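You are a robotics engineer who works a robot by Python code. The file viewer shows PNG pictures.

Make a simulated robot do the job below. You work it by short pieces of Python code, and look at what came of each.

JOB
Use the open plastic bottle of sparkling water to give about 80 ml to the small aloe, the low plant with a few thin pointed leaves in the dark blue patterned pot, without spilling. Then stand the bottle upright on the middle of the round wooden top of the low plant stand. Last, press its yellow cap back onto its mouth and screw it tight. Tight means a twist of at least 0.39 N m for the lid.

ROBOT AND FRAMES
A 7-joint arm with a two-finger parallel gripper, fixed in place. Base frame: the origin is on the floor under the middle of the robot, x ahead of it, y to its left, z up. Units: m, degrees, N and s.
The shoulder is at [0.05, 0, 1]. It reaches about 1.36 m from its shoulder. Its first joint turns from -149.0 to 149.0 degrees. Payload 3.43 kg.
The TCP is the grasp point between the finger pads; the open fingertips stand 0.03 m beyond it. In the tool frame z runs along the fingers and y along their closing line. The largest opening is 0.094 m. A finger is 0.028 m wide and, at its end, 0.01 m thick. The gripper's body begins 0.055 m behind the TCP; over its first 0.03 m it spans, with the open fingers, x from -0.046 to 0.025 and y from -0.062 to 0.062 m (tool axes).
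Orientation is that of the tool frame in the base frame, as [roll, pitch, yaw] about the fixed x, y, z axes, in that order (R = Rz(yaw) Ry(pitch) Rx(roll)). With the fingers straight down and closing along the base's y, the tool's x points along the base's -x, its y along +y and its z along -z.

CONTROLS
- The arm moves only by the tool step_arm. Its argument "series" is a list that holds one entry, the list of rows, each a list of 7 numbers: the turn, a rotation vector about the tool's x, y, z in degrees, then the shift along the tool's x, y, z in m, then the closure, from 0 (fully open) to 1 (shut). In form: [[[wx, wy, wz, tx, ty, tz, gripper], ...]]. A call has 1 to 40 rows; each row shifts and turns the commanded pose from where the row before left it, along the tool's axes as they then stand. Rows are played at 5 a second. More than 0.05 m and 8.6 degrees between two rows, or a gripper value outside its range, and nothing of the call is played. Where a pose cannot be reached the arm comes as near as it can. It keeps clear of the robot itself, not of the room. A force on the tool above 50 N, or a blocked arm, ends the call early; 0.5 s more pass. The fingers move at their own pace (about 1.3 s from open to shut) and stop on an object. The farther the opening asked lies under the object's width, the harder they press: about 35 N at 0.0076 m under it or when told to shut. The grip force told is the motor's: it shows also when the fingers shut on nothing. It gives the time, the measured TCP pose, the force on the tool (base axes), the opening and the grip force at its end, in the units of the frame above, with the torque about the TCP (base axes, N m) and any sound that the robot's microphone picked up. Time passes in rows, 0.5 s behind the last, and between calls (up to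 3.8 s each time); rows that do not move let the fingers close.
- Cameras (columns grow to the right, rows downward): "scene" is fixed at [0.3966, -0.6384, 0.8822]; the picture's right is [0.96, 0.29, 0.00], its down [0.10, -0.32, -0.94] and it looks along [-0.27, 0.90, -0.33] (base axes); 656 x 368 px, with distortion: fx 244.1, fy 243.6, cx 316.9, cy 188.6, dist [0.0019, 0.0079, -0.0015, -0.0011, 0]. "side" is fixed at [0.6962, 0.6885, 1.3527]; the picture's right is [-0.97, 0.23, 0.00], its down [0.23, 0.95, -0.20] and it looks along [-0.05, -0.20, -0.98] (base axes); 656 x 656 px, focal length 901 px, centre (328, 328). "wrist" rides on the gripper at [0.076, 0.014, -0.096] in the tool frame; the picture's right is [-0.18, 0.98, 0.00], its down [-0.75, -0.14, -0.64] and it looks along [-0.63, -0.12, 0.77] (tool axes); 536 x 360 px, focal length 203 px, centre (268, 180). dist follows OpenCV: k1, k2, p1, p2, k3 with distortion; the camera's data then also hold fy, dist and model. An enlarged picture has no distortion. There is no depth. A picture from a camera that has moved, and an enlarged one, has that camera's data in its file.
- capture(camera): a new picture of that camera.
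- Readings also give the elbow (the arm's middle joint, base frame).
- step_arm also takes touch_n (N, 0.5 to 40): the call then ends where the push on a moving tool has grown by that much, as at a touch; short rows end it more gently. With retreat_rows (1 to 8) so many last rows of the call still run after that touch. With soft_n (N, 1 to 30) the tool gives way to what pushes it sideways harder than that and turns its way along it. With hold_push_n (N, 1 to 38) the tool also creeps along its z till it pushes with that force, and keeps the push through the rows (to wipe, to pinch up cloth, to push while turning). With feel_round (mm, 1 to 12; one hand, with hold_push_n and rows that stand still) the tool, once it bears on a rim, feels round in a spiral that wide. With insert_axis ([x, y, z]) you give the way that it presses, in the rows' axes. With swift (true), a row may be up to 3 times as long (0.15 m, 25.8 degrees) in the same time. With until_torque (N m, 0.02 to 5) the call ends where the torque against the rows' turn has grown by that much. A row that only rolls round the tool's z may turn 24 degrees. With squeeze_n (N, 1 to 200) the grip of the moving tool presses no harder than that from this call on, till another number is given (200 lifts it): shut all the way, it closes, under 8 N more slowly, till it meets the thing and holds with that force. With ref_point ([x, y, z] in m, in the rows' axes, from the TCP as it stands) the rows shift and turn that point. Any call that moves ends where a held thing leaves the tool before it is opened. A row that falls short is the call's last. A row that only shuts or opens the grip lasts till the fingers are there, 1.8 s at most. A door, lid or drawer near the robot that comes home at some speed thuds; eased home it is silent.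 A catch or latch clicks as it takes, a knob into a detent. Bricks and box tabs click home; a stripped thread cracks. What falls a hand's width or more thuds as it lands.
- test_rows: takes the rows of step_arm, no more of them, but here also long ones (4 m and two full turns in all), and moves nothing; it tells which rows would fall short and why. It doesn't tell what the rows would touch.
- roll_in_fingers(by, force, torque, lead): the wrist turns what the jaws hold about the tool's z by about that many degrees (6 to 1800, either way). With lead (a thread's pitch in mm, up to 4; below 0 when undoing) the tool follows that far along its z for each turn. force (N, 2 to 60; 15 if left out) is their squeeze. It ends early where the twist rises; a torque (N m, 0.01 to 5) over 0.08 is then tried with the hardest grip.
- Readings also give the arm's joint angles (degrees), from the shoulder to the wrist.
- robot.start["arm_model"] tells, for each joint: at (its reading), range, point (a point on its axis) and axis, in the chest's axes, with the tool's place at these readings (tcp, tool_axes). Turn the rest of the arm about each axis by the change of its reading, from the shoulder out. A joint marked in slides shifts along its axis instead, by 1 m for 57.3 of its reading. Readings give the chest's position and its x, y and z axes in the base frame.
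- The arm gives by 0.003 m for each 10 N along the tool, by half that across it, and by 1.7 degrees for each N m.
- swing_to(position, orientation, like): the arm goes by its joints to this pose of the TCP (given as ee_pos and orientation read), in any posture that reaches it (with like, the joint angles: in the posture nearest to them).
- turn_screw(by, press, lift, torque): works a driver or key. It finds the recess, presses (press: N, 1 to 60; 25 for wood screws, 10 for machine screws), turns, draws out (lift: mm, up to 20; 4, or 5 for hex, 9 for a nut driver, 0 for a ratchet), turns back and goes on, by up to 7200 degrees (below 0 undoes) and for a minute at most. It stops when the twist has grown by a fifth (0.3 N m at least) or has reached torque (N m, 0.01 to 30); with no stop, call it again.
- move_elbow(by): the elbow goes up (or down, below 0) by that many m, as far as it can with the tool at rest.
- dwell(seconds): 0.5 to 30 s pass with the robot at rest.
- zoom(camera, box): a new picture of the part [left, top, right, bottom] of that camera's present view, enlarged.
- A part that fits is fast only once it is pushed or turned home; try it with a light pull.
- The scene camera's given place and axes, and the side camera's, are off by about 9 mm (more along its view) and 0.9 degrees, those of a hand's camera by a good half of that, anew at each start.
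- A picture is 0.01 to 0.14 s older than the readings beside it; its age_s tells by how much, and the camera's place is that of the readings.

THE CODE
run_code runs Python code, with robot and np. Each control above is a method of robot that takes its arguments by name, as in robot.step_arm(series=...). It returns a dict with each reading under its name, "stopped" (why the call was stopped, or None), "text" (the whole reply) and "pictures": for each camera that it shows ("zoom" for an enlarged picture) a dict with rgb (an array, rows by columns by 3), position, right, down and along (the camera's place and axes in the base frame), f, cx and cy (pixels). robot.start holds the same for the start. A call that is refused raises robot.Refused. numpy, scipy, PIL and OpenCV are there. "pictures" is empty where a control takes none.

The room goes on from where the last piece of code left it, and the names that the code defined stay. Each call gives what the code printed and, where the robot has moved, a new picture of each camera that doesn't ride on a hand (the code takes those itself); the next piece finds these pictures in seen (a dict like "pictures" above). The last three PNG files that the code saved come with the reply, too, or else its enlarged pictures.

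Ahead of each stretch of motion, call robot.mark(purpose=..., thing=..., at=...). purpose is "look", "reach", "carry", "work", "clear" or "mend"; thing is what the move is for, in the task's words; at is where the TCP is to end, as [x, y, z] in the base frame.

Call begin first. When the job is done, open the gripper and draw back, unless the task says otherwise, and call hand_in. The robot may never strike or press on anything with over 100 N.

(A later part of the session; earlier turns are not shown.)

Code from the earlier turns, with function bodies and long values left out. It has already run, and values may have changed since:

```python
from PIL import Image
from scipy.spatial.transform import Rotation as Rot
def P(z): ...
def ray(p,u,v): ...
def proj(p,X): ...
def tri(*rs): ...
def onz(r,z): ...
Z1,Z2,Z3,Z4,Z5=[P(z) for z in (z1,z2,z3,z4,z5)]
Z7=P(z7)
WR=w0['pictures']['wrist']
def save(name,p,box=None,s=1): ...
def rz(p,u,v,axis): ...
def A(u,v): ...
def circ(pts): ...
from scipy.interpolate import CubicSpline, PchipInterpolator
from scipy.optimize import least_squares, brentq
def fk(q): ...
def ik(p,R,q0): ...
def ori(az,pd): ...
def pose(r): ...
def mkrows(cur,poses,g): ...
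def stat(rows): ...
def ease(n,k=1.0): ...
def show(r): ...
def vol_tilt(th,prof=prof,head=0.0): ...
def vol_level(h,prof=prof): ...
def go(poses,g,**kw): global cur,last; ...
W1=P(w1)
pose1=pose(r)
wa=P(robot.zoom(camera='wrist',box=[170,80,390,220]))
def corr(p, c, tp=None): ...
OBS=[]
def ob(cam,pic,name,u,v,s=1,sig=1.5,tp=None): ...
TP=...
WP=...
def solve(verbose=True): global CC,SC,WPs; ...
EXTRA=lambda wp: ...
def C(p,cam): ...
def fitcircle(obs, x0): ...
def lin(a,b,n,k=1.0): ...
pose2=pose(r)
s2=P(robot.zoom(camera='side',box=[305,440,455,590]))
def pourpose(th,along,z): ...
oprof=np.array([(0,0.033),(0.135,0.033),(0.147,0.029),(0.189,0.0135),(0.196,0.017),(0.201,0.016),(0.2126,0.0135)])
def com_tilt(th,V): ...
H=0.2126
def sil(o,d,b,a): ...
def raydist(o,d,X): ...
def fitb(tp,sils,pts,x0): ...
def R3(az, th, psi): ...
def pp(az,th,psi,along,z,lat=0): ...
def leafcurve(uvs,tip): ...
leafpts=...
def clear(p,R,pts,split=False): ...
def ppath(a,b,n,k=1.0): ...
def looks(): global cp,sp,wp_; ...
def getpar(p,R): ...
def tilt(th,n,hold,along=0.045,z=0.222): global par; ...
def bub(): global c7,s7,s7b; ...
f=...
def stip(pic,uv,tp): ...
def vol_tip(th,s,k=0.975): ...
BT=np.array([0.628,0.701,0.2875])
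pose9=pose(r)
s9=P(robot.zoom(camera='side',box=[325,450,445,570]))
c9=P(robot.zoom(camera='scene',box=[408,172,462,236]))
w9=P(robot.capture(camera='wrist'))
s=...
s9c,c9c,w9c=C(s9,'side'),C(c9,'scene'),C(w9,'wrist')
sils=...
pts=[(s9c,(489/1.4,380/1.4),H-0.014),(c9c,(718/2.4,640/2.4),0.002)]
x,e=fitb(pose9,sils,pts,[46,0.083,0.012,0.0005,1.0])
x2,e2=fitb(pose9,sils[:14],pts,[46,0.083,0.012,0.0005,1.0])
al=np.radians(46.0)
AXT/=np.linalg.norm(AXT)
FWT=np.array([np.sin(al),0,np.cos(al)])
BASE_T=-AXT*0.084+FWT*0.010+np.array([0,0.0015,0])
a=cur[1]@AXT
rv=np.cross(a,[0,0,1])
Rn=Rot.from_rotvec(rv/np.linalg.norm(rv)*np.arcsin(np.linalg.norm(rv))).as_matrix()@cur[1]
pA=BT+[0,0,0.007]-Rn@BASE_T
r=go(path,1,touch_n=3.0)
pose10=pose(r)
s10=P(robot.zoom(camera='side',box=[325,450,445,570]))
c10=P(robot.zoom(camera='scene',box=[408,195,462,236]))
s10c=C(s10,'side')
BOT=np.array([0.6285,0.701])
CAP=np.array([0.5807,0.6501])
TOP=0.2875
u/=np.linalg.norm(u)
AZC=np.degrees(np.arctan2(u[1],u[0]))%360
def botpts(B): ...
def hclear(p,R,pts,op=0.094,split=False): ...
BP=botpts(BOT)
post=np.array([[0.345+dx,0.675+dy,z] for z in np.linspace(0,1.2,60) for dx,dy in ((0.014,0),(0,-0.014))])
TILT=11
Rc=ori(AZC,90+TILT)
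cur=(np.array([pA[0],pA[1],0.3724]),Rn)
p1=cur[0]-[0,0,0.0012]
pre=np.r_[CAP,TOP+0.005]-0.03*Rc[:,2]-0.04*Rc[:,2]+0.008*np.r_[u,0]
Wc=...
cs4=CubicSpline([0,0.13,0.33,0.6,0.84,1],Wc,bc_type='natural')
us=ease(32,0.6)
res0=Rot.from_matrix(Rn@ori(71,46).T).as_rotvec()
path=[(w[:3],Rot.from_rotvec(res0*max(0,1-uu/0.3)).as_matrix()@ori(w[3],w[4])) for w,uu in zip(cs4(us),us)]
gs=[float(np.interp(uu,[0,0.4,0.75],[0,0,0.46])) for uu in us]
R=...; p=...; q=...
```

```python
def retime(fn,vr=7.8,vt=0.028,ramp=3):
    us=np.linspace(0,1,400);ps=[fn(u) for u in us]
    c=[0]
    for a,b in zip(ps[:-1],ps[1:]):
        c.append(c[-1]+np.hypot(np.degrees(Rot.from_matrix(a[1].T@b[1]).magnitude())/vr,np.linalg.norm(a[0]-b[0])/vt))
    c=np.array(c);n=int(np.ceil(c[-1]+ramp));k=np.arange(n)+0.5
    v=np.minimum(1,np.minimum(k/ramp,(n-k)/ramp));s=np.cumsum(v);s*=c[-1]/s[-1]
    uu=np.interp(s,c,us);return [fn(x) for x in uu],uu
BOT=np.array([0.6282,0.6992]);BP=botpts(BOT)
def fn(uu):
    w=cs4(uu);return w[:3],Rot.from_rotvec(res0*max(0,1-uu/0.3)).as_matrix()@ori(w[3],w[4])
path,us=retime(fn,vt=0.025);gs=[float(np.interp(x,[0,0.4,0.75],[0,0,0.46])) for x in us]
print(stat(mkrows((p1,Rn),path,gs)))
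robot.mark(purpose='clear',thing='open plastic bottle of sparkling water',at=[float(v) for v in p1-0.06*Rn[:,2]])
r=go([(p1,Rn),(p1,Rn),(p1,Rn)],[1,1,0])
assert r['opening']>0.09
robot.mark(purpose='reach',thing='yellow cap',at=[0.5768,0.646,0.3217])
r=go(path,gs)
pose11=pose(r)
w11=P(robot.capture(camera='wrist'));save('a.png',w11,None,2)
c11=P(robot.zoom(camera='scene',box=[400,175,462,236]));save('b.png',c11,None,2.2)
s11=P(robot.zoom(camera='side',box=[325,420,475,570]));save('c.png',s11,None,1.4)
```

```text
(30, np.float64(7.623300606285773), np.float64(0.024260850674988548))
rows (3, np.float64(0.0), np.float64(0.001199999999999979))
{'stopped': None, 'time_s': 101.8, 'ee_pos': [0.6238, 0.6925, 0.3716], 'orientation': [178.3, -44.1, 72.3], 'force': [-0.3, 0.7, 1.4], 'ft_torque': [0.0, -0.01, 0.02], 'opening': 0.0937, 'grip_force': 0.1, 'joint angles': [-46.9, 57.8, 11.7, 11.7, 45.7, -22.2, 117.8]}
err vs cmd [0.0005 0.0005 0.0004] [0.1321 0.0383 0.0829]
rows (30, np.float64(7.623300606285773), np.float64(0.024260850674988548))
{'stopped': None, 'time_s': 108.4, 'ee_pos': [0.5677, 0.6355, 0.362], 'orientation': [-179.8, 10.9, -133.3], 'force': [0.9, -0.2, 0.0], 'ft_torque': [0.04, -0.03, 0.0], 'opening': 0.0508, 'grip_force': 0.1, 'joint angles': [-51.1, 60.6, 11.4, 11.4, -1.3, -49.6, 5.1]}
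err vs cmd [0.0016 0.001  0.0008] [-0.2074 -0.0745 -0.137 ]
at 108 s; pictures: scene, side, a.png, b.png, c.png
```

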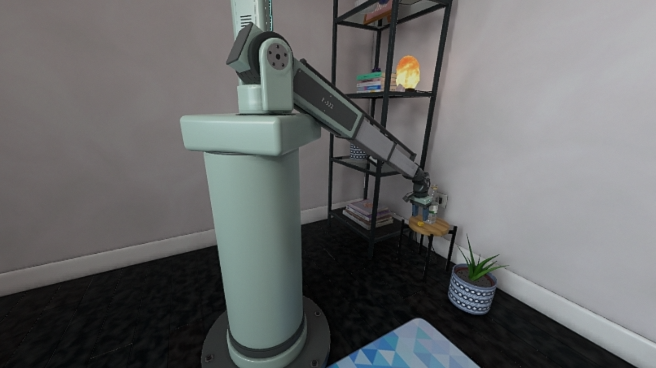

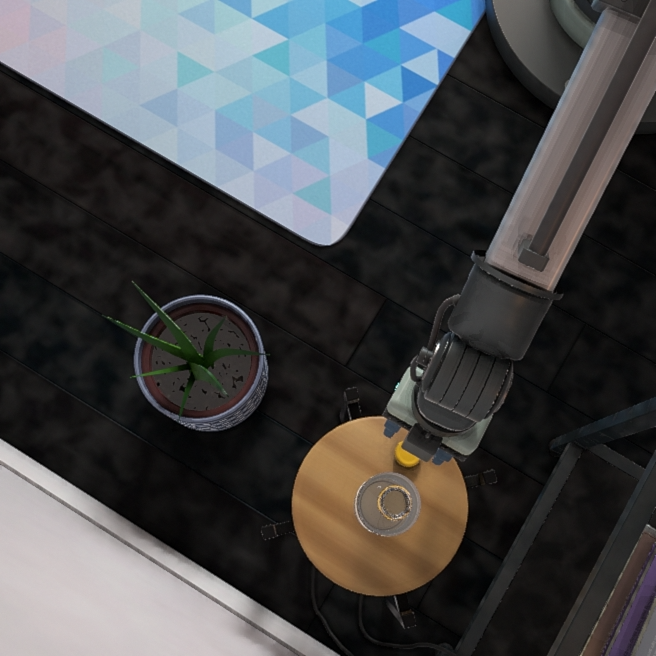

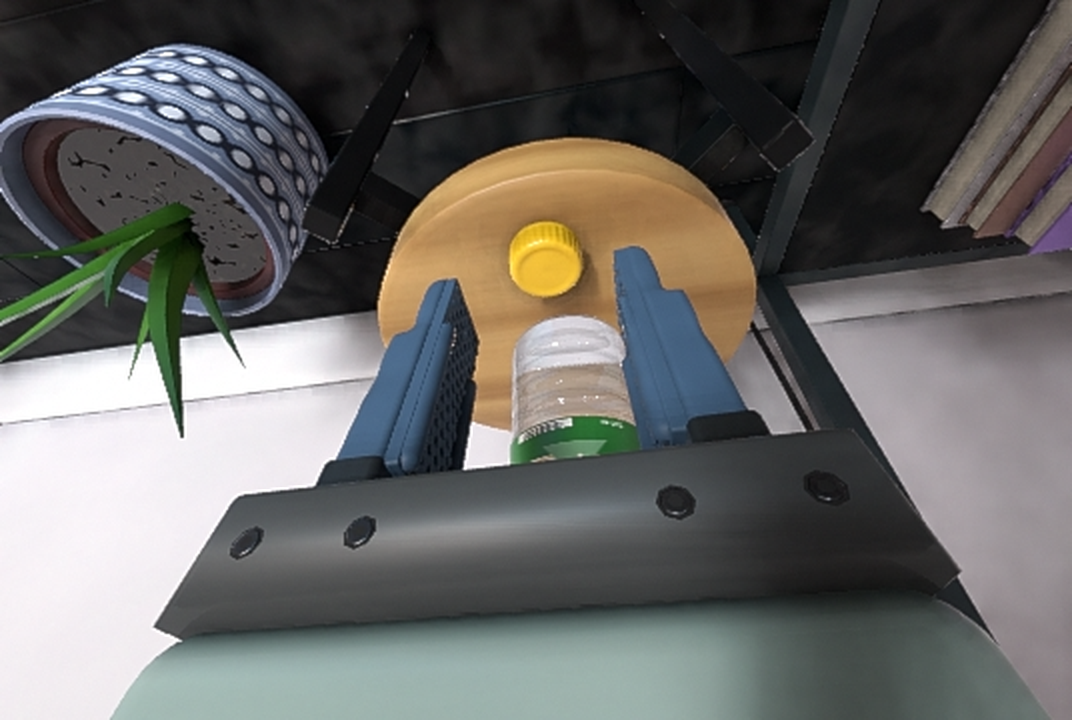

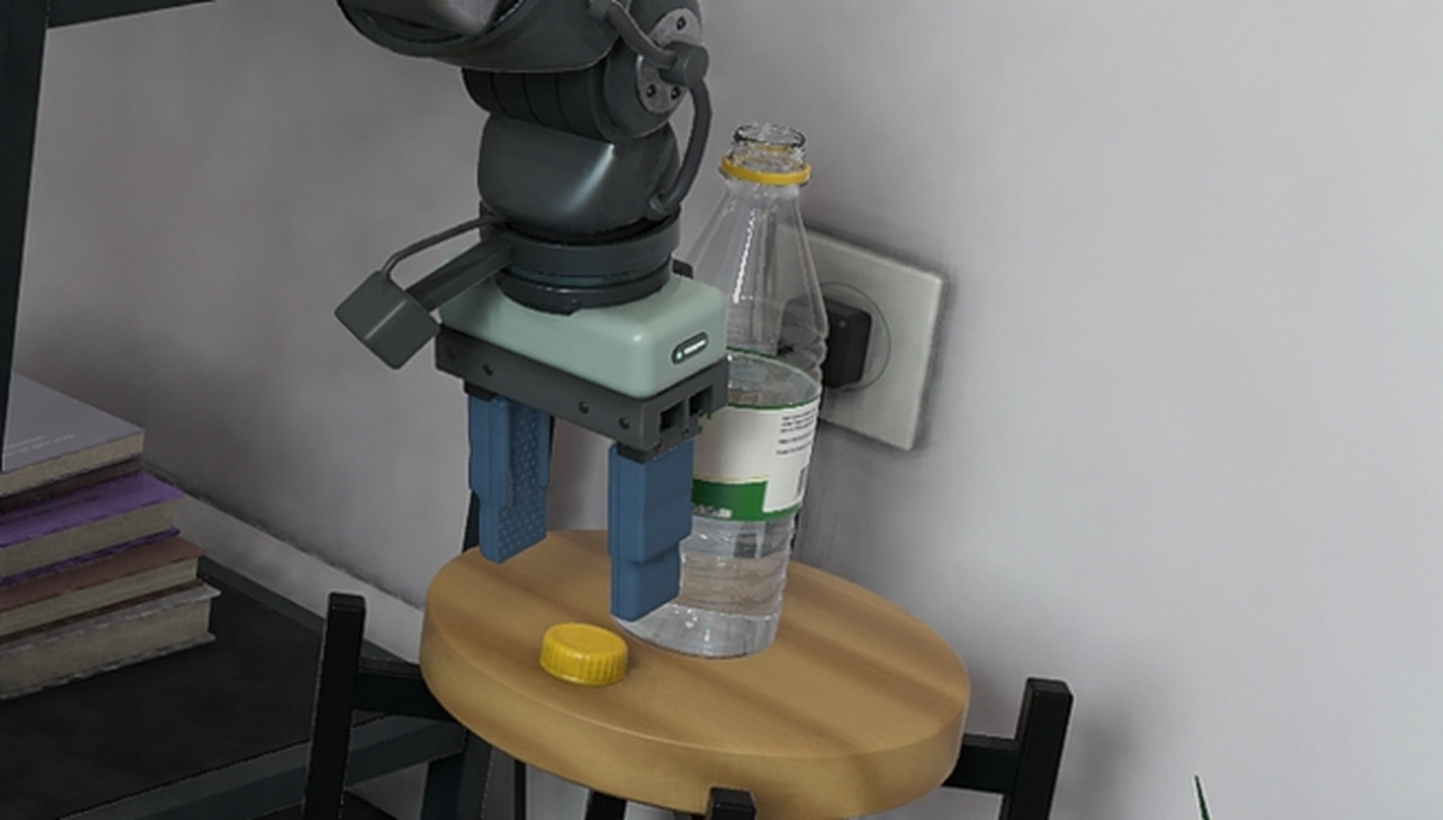

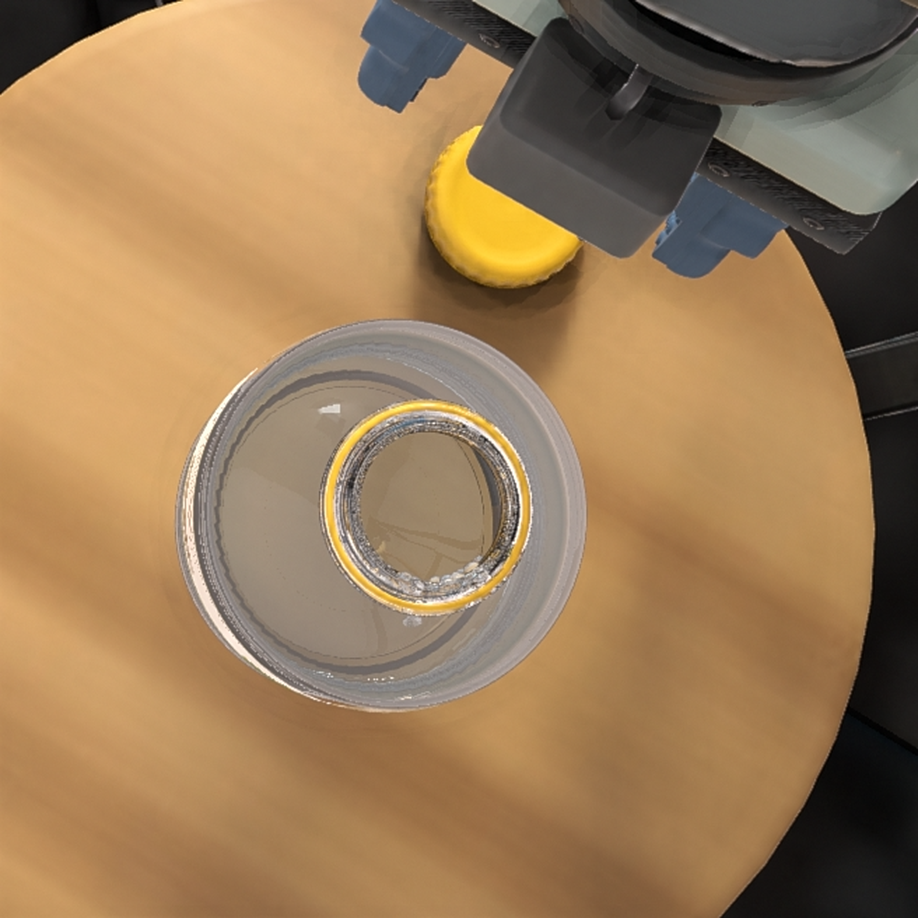

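```python
wz=P(robot.zoom(camera='wrist',box=[215,95,335,175]));save('a.png',wz,None,2)
cz=P(robot.zoom(camera='scene',box=[420,183,450,211]));save('b.png',cz,None,2)
sz=P(robot.zoom(camera='side',box=[370,478,420,528]));save('c.png',sz,None,1.3)
s11c=C(s11,'side')
print('ring',circ([onz(ray(s11c,*np.array(q)/1.4),0.487)[:2] for q in [(324,506),(531,506),(427,400),(427,613)]]))
print('cap pred',proj(C(wz,'wrist'),WPs['cap'])*2)
for n,q in (('legB',(328,222)),('legA',(789,146))): print(n,proj(C(w11,'wrist'),WPs[n])*2,q)
```

```text
ring (array([0.6253, 0.6991]), np.float64(0.015931965848353942))
cap pred [491.5101 389.7155]
legB [317.2591 231.5627] (328, 222)
legA [777.0357 155.9467] (789, 146)
at 108 s; pictures: a.png, b.png, c.png
```

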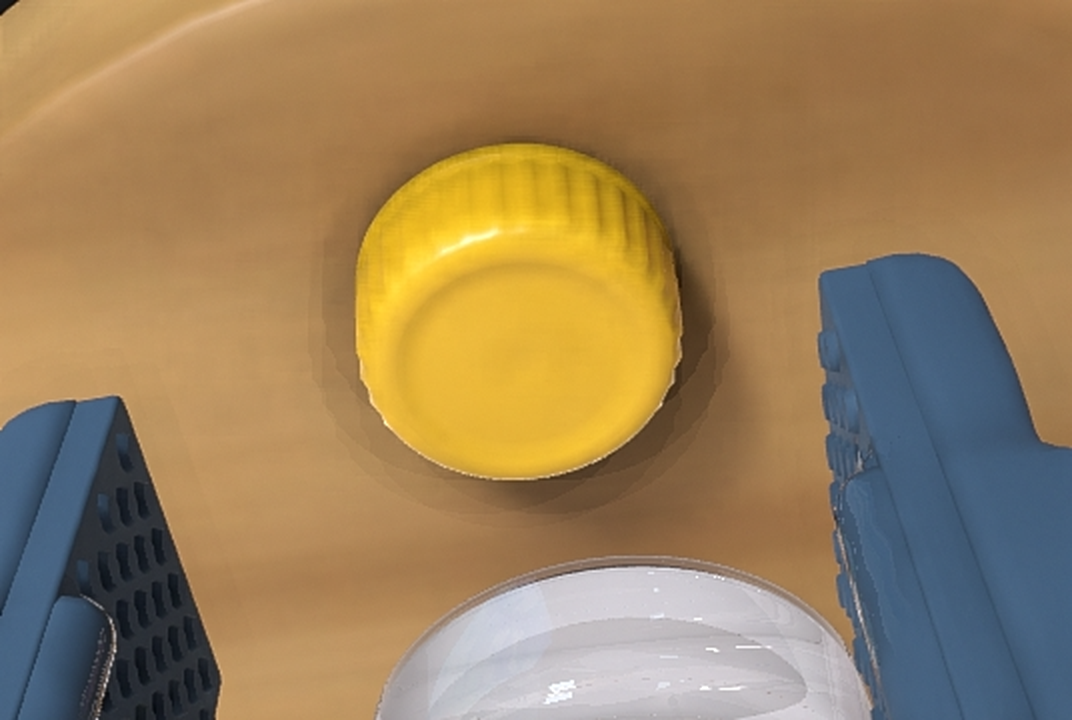

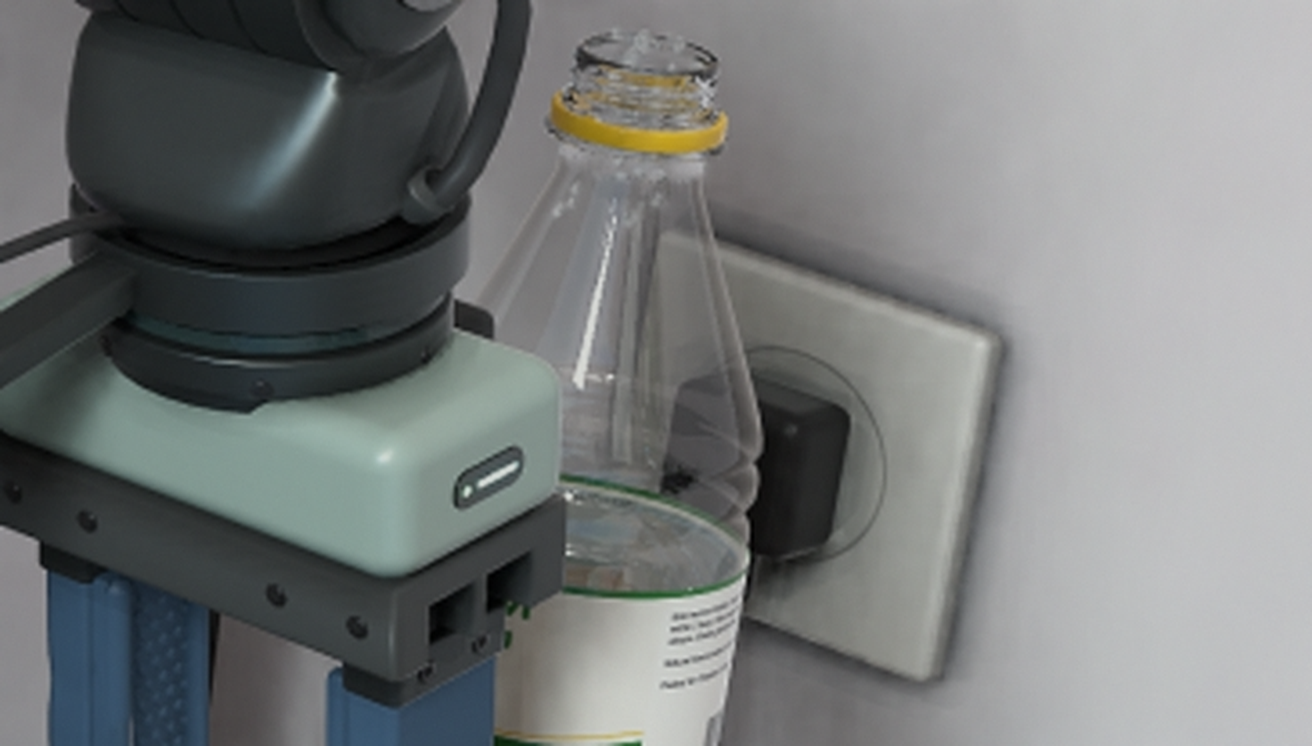

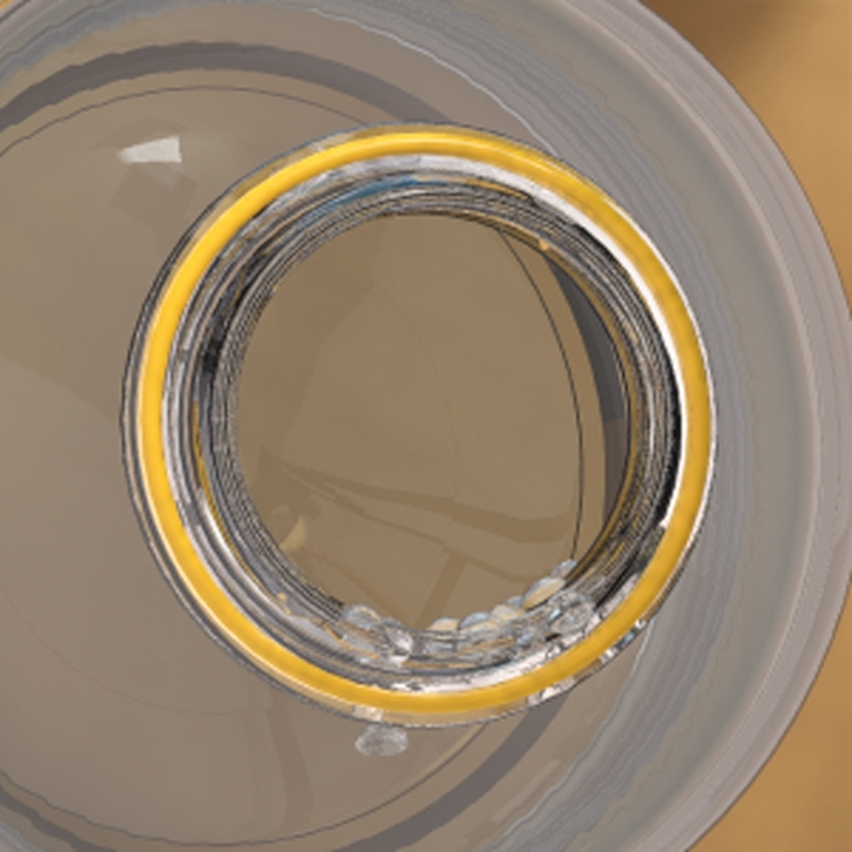

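```python
la=P(robot.zoom(camera='wrist',box=[140,80,200,130]));save('a.png',la,None,1.5)
lb=P(robot.zoom(camera='wrist',box=[360,45,420,95]));save('b.png',lb,None,1.5)
for n,q in zip(('s0','s1','s2','s3'),((260,103),(372,113),(643,138),(754,148))): ob('side',s2,n,*q,1.5,2,pose2)
for n,q in zip(('s0','s1','s2','s3'),((14,490),(88,520),(276,595),(358,627))): ob('scene',cz,n,*q,2,1.5,pose11)
for n,q in zip(('s0','s2','s3'),((204,89),(676,133),(814,146))): ob('side',s9,n,*q,1.4,2,pose9)
for n,q in zip(('s0','s2','s3'),((224,101),(686,145),(820,156))): ob('side',s10,n,*q,1.4,2,pose10)
TP.update({'g-t':[0.014,-0.0259,0.03],'g-b':[-0.014,-0.0259,0.03],'g+t':[0.014,0.0259,0.03]})
for n,q in (('g-t',(120,396)),('g-b',(220,680)),('g+t',(820,272))): ob('wrist',wz,n,*q,2,4,pose11)
ob('wrist',wz,'cap',522,358,2,1.5);ob('wrist',w11,'legB',328,222,2,1.2);ob('wrist',w11,'legA',789,146,2,1.2);ob('wrist',w11,'l4',182,437,2,1)
WP['mouth2']=[0.625,0.699,0.5]
ob('scene',cz,'mouth2',647,55,2,1.5);ob('side',sz,'mouth2',440,420,1.3,5)
OBS[:]=[o for o in OBS if o[1] is not WR]
solve()
```

```text
side f+t [ 0.3 -1. ] [ 0.1 -0.3] mm
side f-t [-9.  -0.9] [-2.3 -0.2] mm
wrist f-t [ 6.8 -5.8] [ 2.1 -1.8] mm
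wrist f-b [ 7.5 -4.5] [ 2.5 -1.5] mm
wrist f+t [-1.2 -2.4] [-0.3 -0.7] mm
wrist f+b [-3.1  0.2] [-1.   0.1] mm
side s0 [ 0.6 -1.2] [ 0.1 -0.3] mm
wrist s0 [0.7 0.6] [0.2 0.2] mm
side s1 [ 0.3 -1. ] [ 0.1 -0.2] mm
wrist s1 [0.1 0.3] [0.  0.1] mm
side s2 [-0.3  0.5] [-0.1  0.1] mm
wrist s2 [-0.1 -0.6] [-0.  -0.2] mm
side s3 [-1.2  0.7] [-0.3  0.2] mm
wrist s3 [ 0.1 -1.1] [ 0.1 -0.4] mm
scene o+t [ 1.3 -1.4] [ 0.9 -1. ] mm
scene f-t [4.  0.1] [2.9 0.1] mm
scene o-t [0.4 0.9] [0.5 1.1] mm
scene o-b [3.4 0.7] [4.3 0.8] mm
scene cap [0.2 0.7] [0.2 0.7] mm
side cap [-0.2  0.2] [-0.1  0.1] mm
scene mouth [0.5 0.1] [0.5 0.1] mm
side mouth [ 0.2 -0. ] [ 0.1 -0. ] mm
scene legA [-0.2  1.1] [-0.2  1.1] mm
side legA [1.3 0.1] [0.6 0.1] mm
scene legB [0.4 1.6] [0.4 1.6] mm
side legB [1.2 0.7] [0.6 0.3] mm
scene legC [-0.1  0.5] [-0.1  0.5] mm
side legC [-0.  -0.3] [-0.  -0.2] mm
scene legD [ 1.4 -0.1] [ 1.6 -0.2] mm
side legD [ 0.5 -0.1] [ 0.2 -0. ] mm
scene l1 [-1.3 -0.1] [-1.7 -0.1] mm
side l1 [-1.1 -0.1] [-0.4 -0. ] mm
scene l2 [-0.1 -0. ] [-0.1 -0. ] mm
side l2 [-0.1 -0. ] [-0. -0.] mm
scene l3 [-0.1  0. ] [-0.2  0. ] mm
side l3 [-0.1 -0. ] [-0. -0.] mm
scene l4 [-0.6  0. ] [-0.9  0.1] mm
side l4 [-0.2 -4.2] [-0.1 -1.5] mm
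scene l5 [-4.3 -0.2] [-5.7 -0.3] mm
side l5 [-1.7 -0. ] [-0.6 -0. ] mm
scene l6 [ 0.5 -0. ] [ 0.6 -0. ] mm
side l6 [0.5 0.1] [0.2 0. ] mm
scene l7 [ 1.1 -0.1] [ 1.4 -0.1] mm
side l7 [1.  0.1] [0.4 0. ] mm
wrist cap [-0.7  0.4] [-0.4  0.2] mm
wrist legB [-0.1  0.3] [-0.   0.2] mm
wrist legC [-0.2 -0.6] [-0.1 -0.5] mm
wrist l4 [ 0.1 -0. ] [ 0.2 -0. ] mm
side s0 [1.7 2.1] [0.4 0.5] mm
side s1 [0.8 2.4] [0.2 0.6] mm
side s2 [-0.2  2.8] [-0.1  0.7] mm
side s3 [-0.4  3.2] [-0.1  0.8] mm
scene s0 [-0.8 -0.4] [-0.3 -0.1] mm
scene s1 [-0.5 -0.5] [-0.2 -0.2] mm
scene s2 [ 0.2 -0.5] [ 0.1 -0.2] mm
scene s3 [-0.3 -0.4] [-0.1 -0.2] mm
side s0 [ 6.4 -4.8] [ 1.2 -0.9] mm
side s2 [ 3.7 -3. ] [ 0.7 -0.5] mm
side s3 [ 2.6 -2.6] [ 0.5 -0.5] mm
side s0 [-6.5  0.5] [-1.2  0.1] mm
side s2 [-8.7  0.6] [-1.6  0.1] mm
side s3 [-9.   1.9] [-1.7  0.4] mm
wrist g-t [-7.2  1.4] [-1.1  0.2] mm
wrist g-b [-5.5  1.9] [-1.   0.3] mm
wrist g+t [-17.5   4.5] [-2.7  0.7] mm
wrist cap [-0.3  0.8] [-0.1  0.2] mm
wrist legB [-1.1  1.6] [-1.1  1.7] mm
wrist legA [-1.2  0.3] [-1.2  0.3] mm
wrist l4 [1.7 0.2] [2.5 0.3] mm
scene mouth2 [-0.2 -0. ] [-0.1 -0. ] mm
side mouth2 [-0.4  0. ] [-0.  0.] mm
side [-0.6808  0.7702  0.1201] [-0.0022 -0.0054 -0.0053]
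scene [ 0.322  -0.0733 -0.012 ] [-0.0078 -0.0173 -0.0016]
wrist [-0.1581 -0.6699 -0.0589] [0.0004 0.0001 0.0031]
screws [ 0.0249 -0.0652  0.0395  0.0217]
cap [0.5789 0.6516 0.2988]
mouth [0.6394 0.713  0.5005]
legA [0.4907 0.701  0.2808]
legB [0.6254 0.5671 0.2807]
legC [0.7594 0.7022 0.2804]
legD [0.6239 0.8369 0.2805]
l1 [0.7535 0.4362 0.2658]
l2 [0.8429 0.5478 0.2252]
l3 [0.8871 0.4787 0.2425]
l4 [0.7663 0.5425 0.3274]
l5 [0.711  0.5001 0.2909]
l6 [0.8474 0.3842 0.3291]
l7 [0.8992 0.4021 0.2757]
mouth2 [0.6248 0.7002 0.5012]
at 108 s; pictures: a.png, b.png
```

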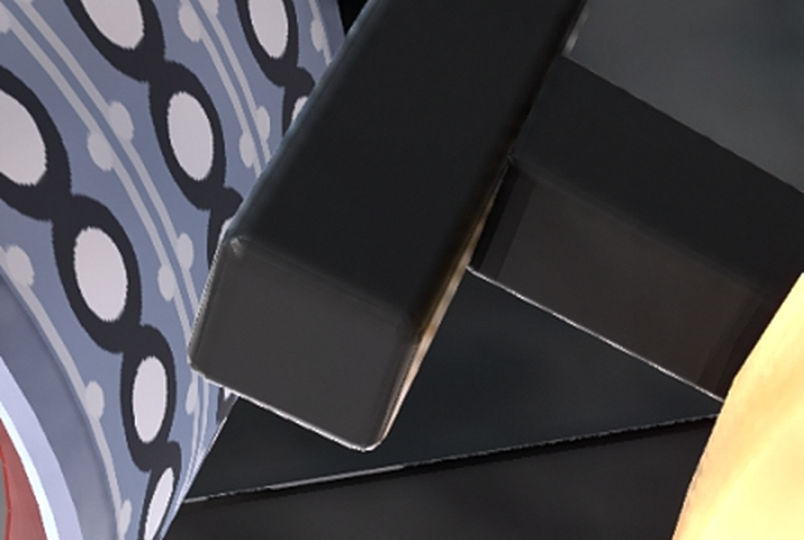

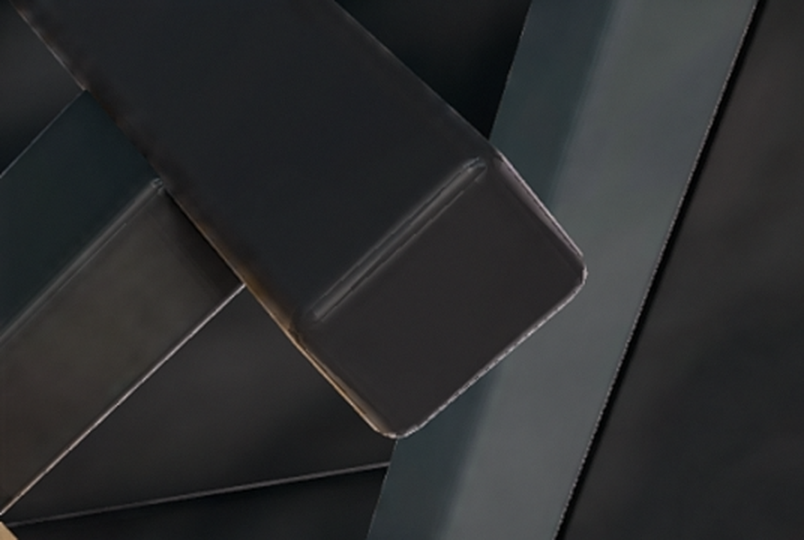

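```python
OBS[:]=[o for o in OBS if not (o[1] is w11 and o[2] in('legA','legB'))]
ob('wrist',la,'legB',303,345,1.5,3,pose11);ob('wrist',lb,'legA',443,296,1.5,3,pose11)
for i,o in enumerate(OBS):
    if o[0]=='wrist' and o[5] is None: OBS[i]=o[:5]+(pose1 if (o[1] is wa or o[1] is W1) else pose11,)
def solve2(verbose=False):
    global CC,WPs,SC,PO,TPs
    names=list(WP);tps=[]
    for o in OBS:
        if o[5] is not None and not any(o[5] is t for t in tps): tps.append(o[5])
    n0=25+3*len(names)
    def unpack(x):
        cc={'side':x[0:6],'scene':x[6:12],'wrist':x[12:18]};s=x[18:25]
        tp={k:np.array(v)+np.array([np.sign(v[0])*s[4],np.sign(v[1])*s[5],s[6]]) for k,v in TP.items()}
        tp.update({'s0':[s[0],s[2],s[1]],'s1':[s[0],s[3],s[1]],'s2':[s[0],-s[3],s[1]],'s3':[s[0],-s[2],s[1]]})
        return cc,tp,{n:x[25+3*i:28+3*i] for i,n in enumerate(names)},x[n0:].reshape(-1,6)
    def f(x,pr=False):
        cc,tp,wp,po=unpack(x);res=[];Q=[Rot.from_rotvec(d[:3]).as_matrix() for d in po]
        for cam,pic,n,uv,sig,tpose in OBS:
            k=[i for i,t in enumerate(tps) if t is tpose];k=k[0] if k else None
            if n in wp:
                X=wp[n]
                if cam=='wrist': X=tpose[0]+Q[k].T@(X-tpose[0]-po[k,3:])
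            else:
                X=tpose[1]@np.array(tp[n])
                X=tpose[0]+(X if cam=='wrist' else Q[k]@X+po[k,3:])
            pc=corr(pic,cc[cam]);e=proj(pc,X)-uv;dist=np.linalg.norm(X-pc['position'])
            res+=list(e/np.hypot(sig,0.00015*pic['f']/dist))
            if pr and np.abs(e*dist/pic['f']).max()>0.0008: print(cam,n,(e*dist/pic['f']*1000).round(1),'mm')
        for k,(a,b) in {'side':(0.9,0.009),'scene':(0.9,0.009),'wrist':(0.5,0.004)}.items():
            res+=list(cc[k][:3]/np.radians(a*0.7))+list(cc[k][3:]/(b*np.array([.7,.7,1.3])))
        zs=[wp[n][2] for n in('legA','legB','legC','legD')];res+=list((zs-np.mean(zs))/0.0005)
        res+=[(wp['mouth'][2]-wp['mouth2'][2])/0.0003]+list(x[22:25]/np.array([0.001,0.001,0.0007]))
        res+=list((po[:,:3]/np.radians(0.13)).ravel())+list((po[:,3:]/0.0008).ravel())
        return np.array(res)
    x0=np.r_[CC['side'],CC['scene'],CC['wrist'],SC[:4],0,0,0,np.concatenate([WPs.get(n,WP[n]) for n in names]),np.zeros(6*len(tps))]
    s=least_squares(f,x0,loss='soft_l1',x_scale=0.01,max_nfev=30);CC,TPs,WPs,PO=unpack(s.x);SC=s.x[18:25]
    f(s.x,True)
    for k in CC: print(k,np.degrees(CC[k][:3]),CC[k][3:])
    print('tool',SC)
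    for t,d in zip(tps,PO): print(t[0],np.degrees(d[:3]).round(2),d[3:])
    for n in ('cap','mouth','mouth2','legA'): print(n,WPs[n])
solve2()
Z2c=C(Z2,'side');wac=C(wa,'wrist');w11c=C(w11,'wrist')
print('stand',fitcircle([(Z2c,[(106,318),(550,318),(328,92),(328,545)]),(w11c,[(570/2,169/2),(470/2,189/2),(670/2,186/2),(756/2,290/2),(379/2,320/2)])],[0.626,0.699,0.288,0.102]))
czc=C(cz,'scene');B2=WPs['mouth2']
print('label top',onz(ray(czc,650/2,596/2),0.4))
for q in ((600,593),(590,480),(590,492)):
    o,d=ray(czc,q[0]/2,q[1]/2);dd=d[:2];e=o[:2]-B2[:2];a_,b_,c_=dd@dd,2*dd@e,e@e-0.0318**2
    print(q,[(o+d*t)[2].round(4) for t in np.sort(np.roots([a_,b_,c_]))])
print('start level',rz(C(Z7,'scene'),*A(362,400),WPs['mouth']))
```

```text
wrist f-t [ 0.8 -1.2] mm
wrist f-b [ 1.1 -1.2] mm
scene o+t [ 0.5 -1.3] mm
scene o-t [-1.7  0.5] mm
scene o-b [1.9 0.2] mm
scene legA [-0.6  1. ] mm
scene legD [2.4 0.1] mm
scene l1 [-2.6 -0.2] mm
scene l4 [-1.1 -0.3] mm
scene l5 [-6.7 -0.3] mm
scene l7 [ 1.3 -0.1] mm
wrist g-t [-2.4  0.7] mm
wrist g-b [-2.3  0.6] mm
wrist g+t [-2.   0.8] mm
side [-0.3181  0.881   0.3037] [-0.0035  0.0004 -0.0034]
scene [ 0.5595 -0.1916 -0.0396] [-0.0025 -0.0113  0.0016]
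wrist [-0.1456 -0.4551  0.0116] [0.0002 0.0001 0.003 ]
tool [ 0.0249 -0.0651  0.0396  0.0217 -0.0001  0.001  -0.0001]
[0.5851 0.5352 0.3851] [ 0.04 -0.    0.09] [-0.0007  0.0003  0.0001]
[0.1656 0.7488 0.6571] [-0.  0. -0.] [-0.  0.  0.]
[0.6386 0.7126 0.3681] [ 0.01 -0.    0.  ] [-0.0001 -0.001   0.    ]
[0.5677 0.6355 0.362 ] [ 0.02 -0.07 -0.02] [ 0.0012  0.0001 -0.0003]
[0.6253 0.6936 0.3919] [-0.01  0.02  0.02] [ 0.001   0.0003 -0.    ]
[0.6246 0.6918 0.3724] [-0.   -0.02 -0.01] [-0.0012 -0.      0.0001]
cap [0.5789 0.6511 0.2998]
mouth [0.6398 0.713  0.5006]
mouth2 [0.6253 0.7003 0.5006]
legA [0.491  0.6999 0.2821]
stand (array([0.6247, 0.7007, 0.284 , 0.1031]), array([-0.3, -0.1, -0.5,  0.1, -0.3,  1.3, -0.7,  0.4,  0.1]))
label top [0.6362 0.669  0.4   ]
(600, 593) [np.float64(0.3997), np.float64(0.3767)]
(590, 480) [np.float64(0.4229), np.float64(0.4004)]
(590, 492) [np.float64(0.4204), np.float64(0.3978)]
start level (-0.0001, 0.4272)
at 108 s; pictures: none, as the robot has not moved
```

```python
BOT=WPs['mouth2'][:2].copy();CAP=WPs['cap'][:2].copy();TOP=0.286;BP=botpts(BOT)
u=(CAP-BOT)/np.linalg.norm(CAP-BOT)
# pad centre line meets the cap's axis at the cap's upper half
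tip=np.r_[CAP+0.0003*u,TOP+0.0027]-0.005*np.tan(np.radians(TILT))*np.r_[u,0];pg=tip-0.03*Rc[:,2]
print(pg,hclear(pg,Rc,BP,0.05,True))
pa=pg+[0,0,0.006]
path=lin(cur,(pa,Rc),6,0.7)
robot.mark(purpose='reach',thing='yellow cap',at=[float(v) for v in pg])
r=go(path,0.46)
r=go([(pa-[0,0,0.0015*i],Rc) for i in range(1,7)],0.46,touch_n=2.5);print(r['text'])
pose12=pose(r)
wz2=P(robot.zoom(camera='wrist',box=[205,100,345,200]));save('a.png',wz2,None,2)
c12=P(robot.zoom(camera='scene',box=[404,200,446,234]));save('b.png',c12,None,2)
```

```text
[0.5754 0.6474 0.3181] [0.026 0.005 0.023 0.023 0.121 0.082 0.025 0.043]
rows (6, np.float64(0.0), np.float64(0.008814924573545536))
{'stopped': None, 'time_s': 109.9, 'ee_pos': [0.5762, 0.6504, 0.3232], 'orientation': [-179.8, 10.9, -133.3], 'force': [0.7, -0.3, -0.3], 'ft_torque': [0.0, -0.05, -0.01], 'opening': 0.0508, 'grip_force': 0.1, 'joint angles': [-51.2, 59.0, 12.4, 12.4, -1.4, -48.0, 5.4]}
err vs cmd [ 0.0008  0.003  -0.0009] [-0.2074 -0.0745 -0.137 ]
rows (6, np.float64(0.0), np.float64(0.0015000000000000013))
{'stopped': "stopped in row 4: the force on the tool changed by as much as was asked; the commanded pose now lies on the row's line, as far along as the tool got", 'time_s': 111.3, 'ee_pos': [0.5762, 0.6479, 0.3219], 'orientation': [-179.9, 10.9, -133.3], 'force': [-0.5, 0.4, 1.4], 'ft_torque': [0.01, 0.04, 0.03], 'opening': 0.0508, 'grip_force': 0.1, 'joint angles': [-51.2, 58.8, 12.3, 12.3, -1.3, -47.9, 5.3]}
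err vs cmd [0.0008 0.0005 0.0068] [-0.1401 -0.003  -0.118 ]
time_s: 111.3
ee_pos: [0.5762, 0.6479, 0.3219]
orientation: [-179.9, 10.9, -133.3]
force: [-0.5, 0.4, 1.4]
ft_torque: [0.01, 0.04, 0.03]
opening: 0.0508
grip_force: 0.1
joint angles: [-51.2, 58.8, 12.3, 12.3, -1.3, -47.9, 5.3]
elbow: [0.494, 0.5544, 0.5689]
joints allow a turn about the tool's z of: [160.0, -170.0]
chest position: [0.0003, 0.0004, 0.9989]
chest axes: [[1.0, 0.0, 0.0], [0.0, 1.0, 0.0], [0.0, 0.0, 1.0]]
stopped in row 4: the force on the tool changed by as much as was asked; the commanded pose now lies on the row's line, as far along as the tool got
at 111 s; pictures: scene, side, a.png, b.png
```

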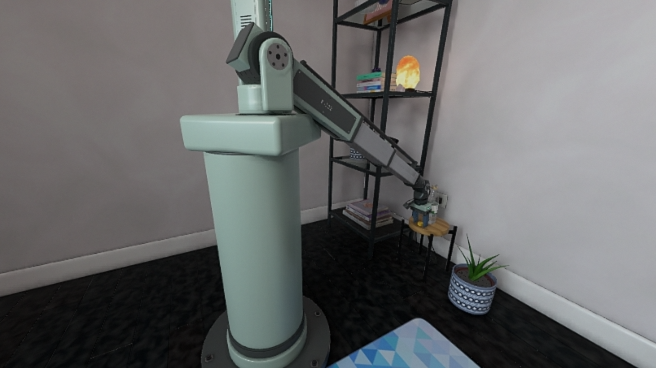

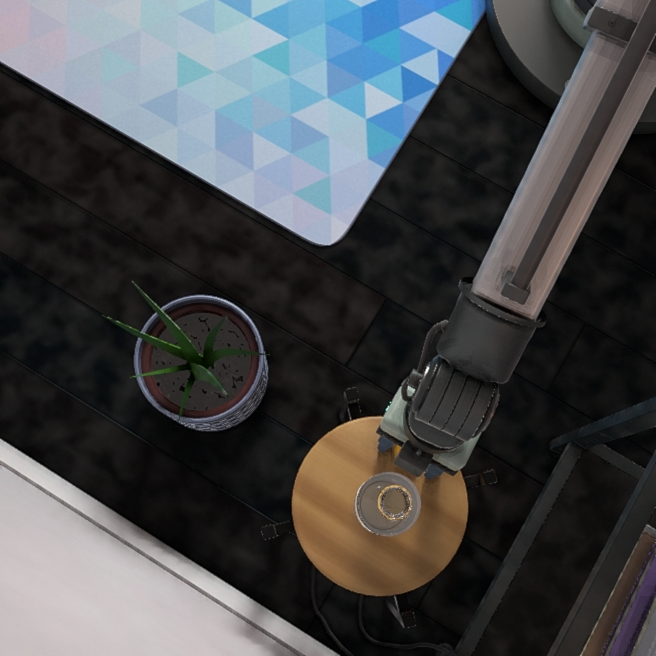

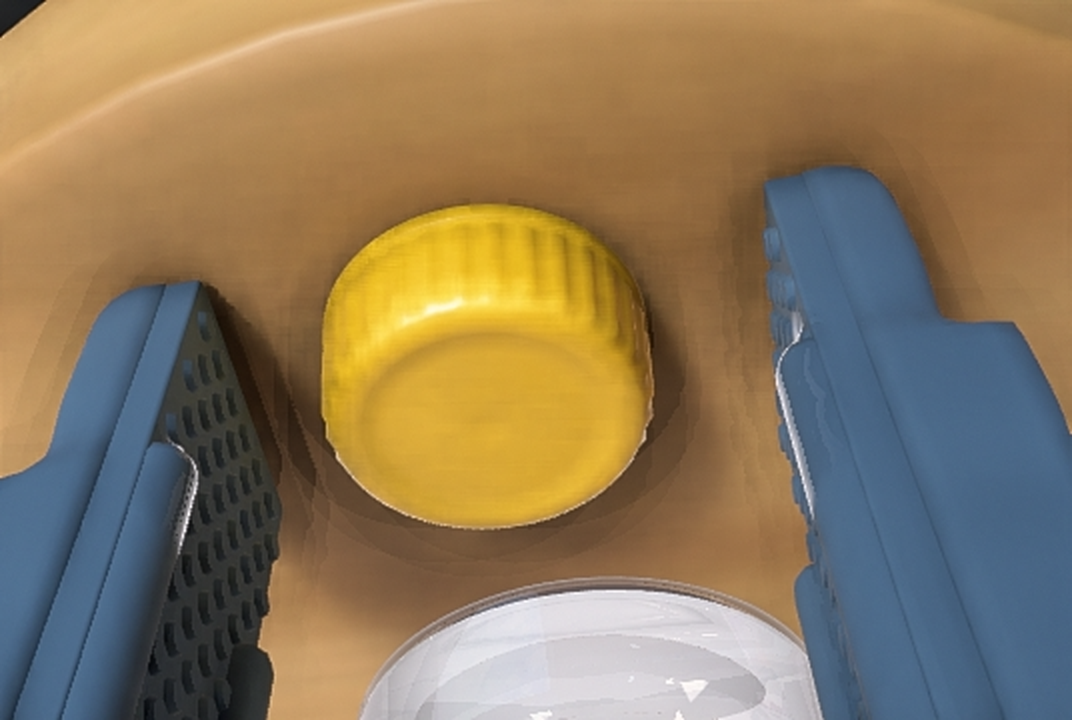

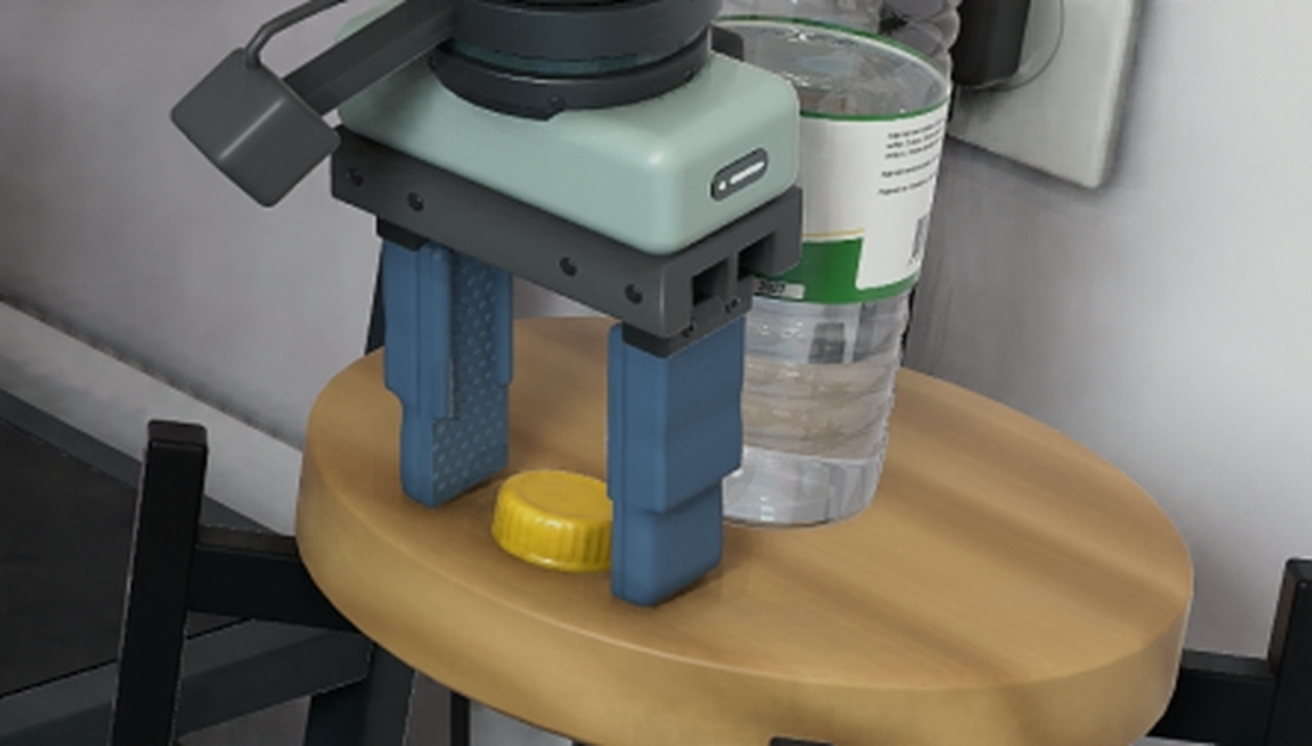

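```python
sz2=P(robot.zoom(camera='side',box=[370,478,420,528]));print('bottle picture change',np.abs(sz2['rgb'].astype(float)-sz['rgb']).mean())
import cv2
def ymask(p):
    h=cv2.cvtColor(p['rgb'],cv2.COLOR_RGB2HSV).astype(int);return ((h[...,0]>=17)&(h[...,0]<=32)&(h[...,1]>185)&(h[...,2]>90)).astype(np.uint8)
def contour(p,near):
    m=cv2.morphologyEx(ymask(p),cv2.MORPH_OPEN,np.ones((3,3),np.uint8));cs_,_=cv2.findContours(m,cv2.RETR_EXTERNAL,cv2.CHAIN_APPROX_NONE)
    c=max([c for c in cs_ if cv2.pointPolygonTest(c,near,False)>=0],key=len);h=cv2.convexHull(c)[:,0,:]
    return h.astype(float)+0.5
def support(pts,angs): return (pts@np.c_[np.cos(angs),np.sin(angs)].T).max(0)
def capsil(p,c,a,r,h):
    a=a/np.linalg.norm(a);e1=np.cross(a,[1,0.3,0.1]);e1/=np.linalg.norm(e1);e2=np.cross(a,e1);t=np.linspace(0,2*np.pi,90)
    ring=np.outer(np.cos(t),e1)+np.outer(np.sin(t),e2)
    X=np.vstack([c+r*ring,c+a*(h-0.002)+r*ring,c+a*(h-0.0006)+(r-0.0006)*ring,c+a*h+(r-0.002)*ring])
    d=X-p['position'];return np.c_[p['cx']+p['f']*(d@p['right'])/(d@p['along']),p['cy']+p['f']*(d@p['down'])/(d@p['along'])]
ANG=np.linspace(0,2*np.pi,24,endpoint=False)
views=[(C(wz2,'wrist'),contour(wz2,(245,200)),ANG),(C(c12,'scene'),contour(c12,(278,262)),ANG[np.cos(ANG)<0.2])]
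def f(x):
    return np.concatenate([(support(capsil(p,x[:3],np.array([0,0,1.]),x[3],x[4]),an)-support(c,an))*np.linalg.norm(x[:3]-p['position'])/p['f']*1000 for p,c,an in views])
s=least_squares(f,[0.579,0.651,0.287,0.0155,0.013],x_scale=0.001);print(s.x,np.abs(s.fun).max())
p,R=pose12;print('cap bottom centre in tool',R.T@(s.x[:3]-p),'lowest corner z',(p+R@[0.014,0,0.03])[2])
c12c=C(c12,'scene')
for n,q in zip(('s0','s1','s2','s3'),((354,177),(415,202),(568,266),(633,293))): print(proj(c12c,p+R@TPs[n])*2-q)
print(proj(c12c,p+R@[0.014,0.0264,0.03])*2,proj(c12c,p+R@[0.014,-0.0264,0.03])*2)
```

```text
bottle picture change 6.7540805324211775
Traceback (most recent call last):
  File "code38", line 16, in <module>
    views=[(C(wz2,'wrist'),contour(wz2,(245,200)),ANG),(C(c12,'scene'),contour(c12,(278,262)),ANG[np.cos(ANG)<0.2])]
                                                                       ~~~~~~~^^^^^^^^^^^^^^^
  File "code38", line 7, in contour
    c=max([c for c in cs_ if cv2.pointPolygonTest(c,near,False)>=0],key=len);h=cv2.convexHull(c)[:,0,:]
ValueError: max() iterable argument is empty
at 111 s; pictures: 129_zoom.png
```

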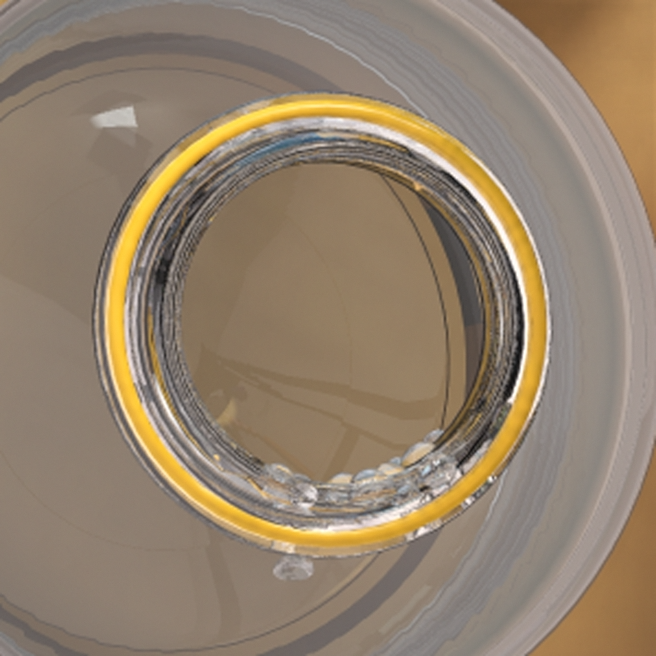

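```python
for p_,pts_ in ((wz2,[(245,200),(245,130),(245,60),(340,200)]),(c12,[(278,250),(278,275),(300,300),(330,320)])):
    h=cv2.cvtColor(p_['rgb'],cv2.COLOR_RGB2HSV);print([h[y,x] for x,y in pts_])
def ymask(p):
    h=cv2.cvtColor(p['rgb'],cv2.COLOR_RGB2HSV).astype(int);return ((h[...,0]>=20)&(h[...,0]<=34)&(h[...,1]>160)&(h[...,2]>80)).astype(np.uint8)
def contour(p,near):
    m=cv2.morphologyEx(ymask(p),cv2.MORPH_OPEN,np.ones((3,3),np.uint8));cs_,_=cv2.findContours(m,cv2.RETR_EXTERNAL,cv2.CHAIN_APPROX_NONE)
    c=max(cs_,key=lambda c:cv2.pointPolygonTest(cv2.convexHull(c),near,True));return cv2.convexHull(c)[:,0,:].astype(float)+0.5
def draw(name,p,polys,s=2):
    im=cv2.resize(p['rgb'],None,fx=s,fy=s,interpolation=cv2.INTER_CUBIC)
    for q,col in polys: cv2.polylines(im,[cv2.convexHull((q*s).astype(np.int32))],True,col,1)
    Image.fromarray(im).save(name)
views=[(C(wz2,'wrist'),contour(wz2,(245,200)),ANG),(C(c12,'scene'),contour(c12,(278,262)),ANG[np.cos(ANG)<0.2])]
def f(x):
    return np.concatenate([(support(capsil(p,x[:3],np.array([0,0,1.]),x[3],x[4]),an)-support(c,an))*np.linalg.norm(x[:3]-p['position'])/p['f']*1000 for p,c,an in views])
s=least_squares(f,[0.579,0.651,0.287,0.0155,0.013],x_scale=0.001);print(s.x,np.abs(s.fun).max())
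for nm,(p_,c,an) in zip(('a.png','b.png'),views): draw(nm,p_,[(c,(255,0,0)),(capsil(p_,s.x[:3],np.array([0,0,1.]),s.x[3],s.x[4]),(0,0,255))])
p,R=pose12;print('cap bottom centre in tool',R.T@(s.x[:3]-p),'lowest corner z',(p+R@[0.014,0,0.03])[2])
c12c=C(c12,'scene')
for n,q in zip(('s0','s1','s2','s3'),((354,177),(415,202),(568,266),(633,293))): print(proj(c12c,p+R@TPs[n])*2-q)
print(proj(c12c,p+R@[0.014,0.0264,0.03])*2,proj(c12c,p+R@[0.014,-0.0264,0.03])*2)
```

```text
[array([ 21, 192, 214], dtype=uint8), array([ 23, 215, 238], dtype=uint8), array([ 17, 142, 171], dtype=uint8), array([ 14, 132,  93], dtype=uint8)]
[array([ 22, 182, 184], dtype=uint8), array([ 24, 216, 182], dtype=uint8), array([ 17, 142, 124], dtype=uint8), array([ 17, 135, 153], dtype=uint8)]
[0.5806 0.6521 0.2868 0.0157 0.0124] 0.602538538181615
cap bottom centre in tool [ 0.0007 -0.0003  0.0356] lowest corner z 0.28979394728549623
[ 1.6733 -7.8708]
[ 1.4695 -7.2817]
[ 2.0321 -6.6474]
[ 2.9055 -5.9214]
[433.1158 504.3599] [614.9711 591.1942]
at 111 s; pictures: a.png, b.png
```

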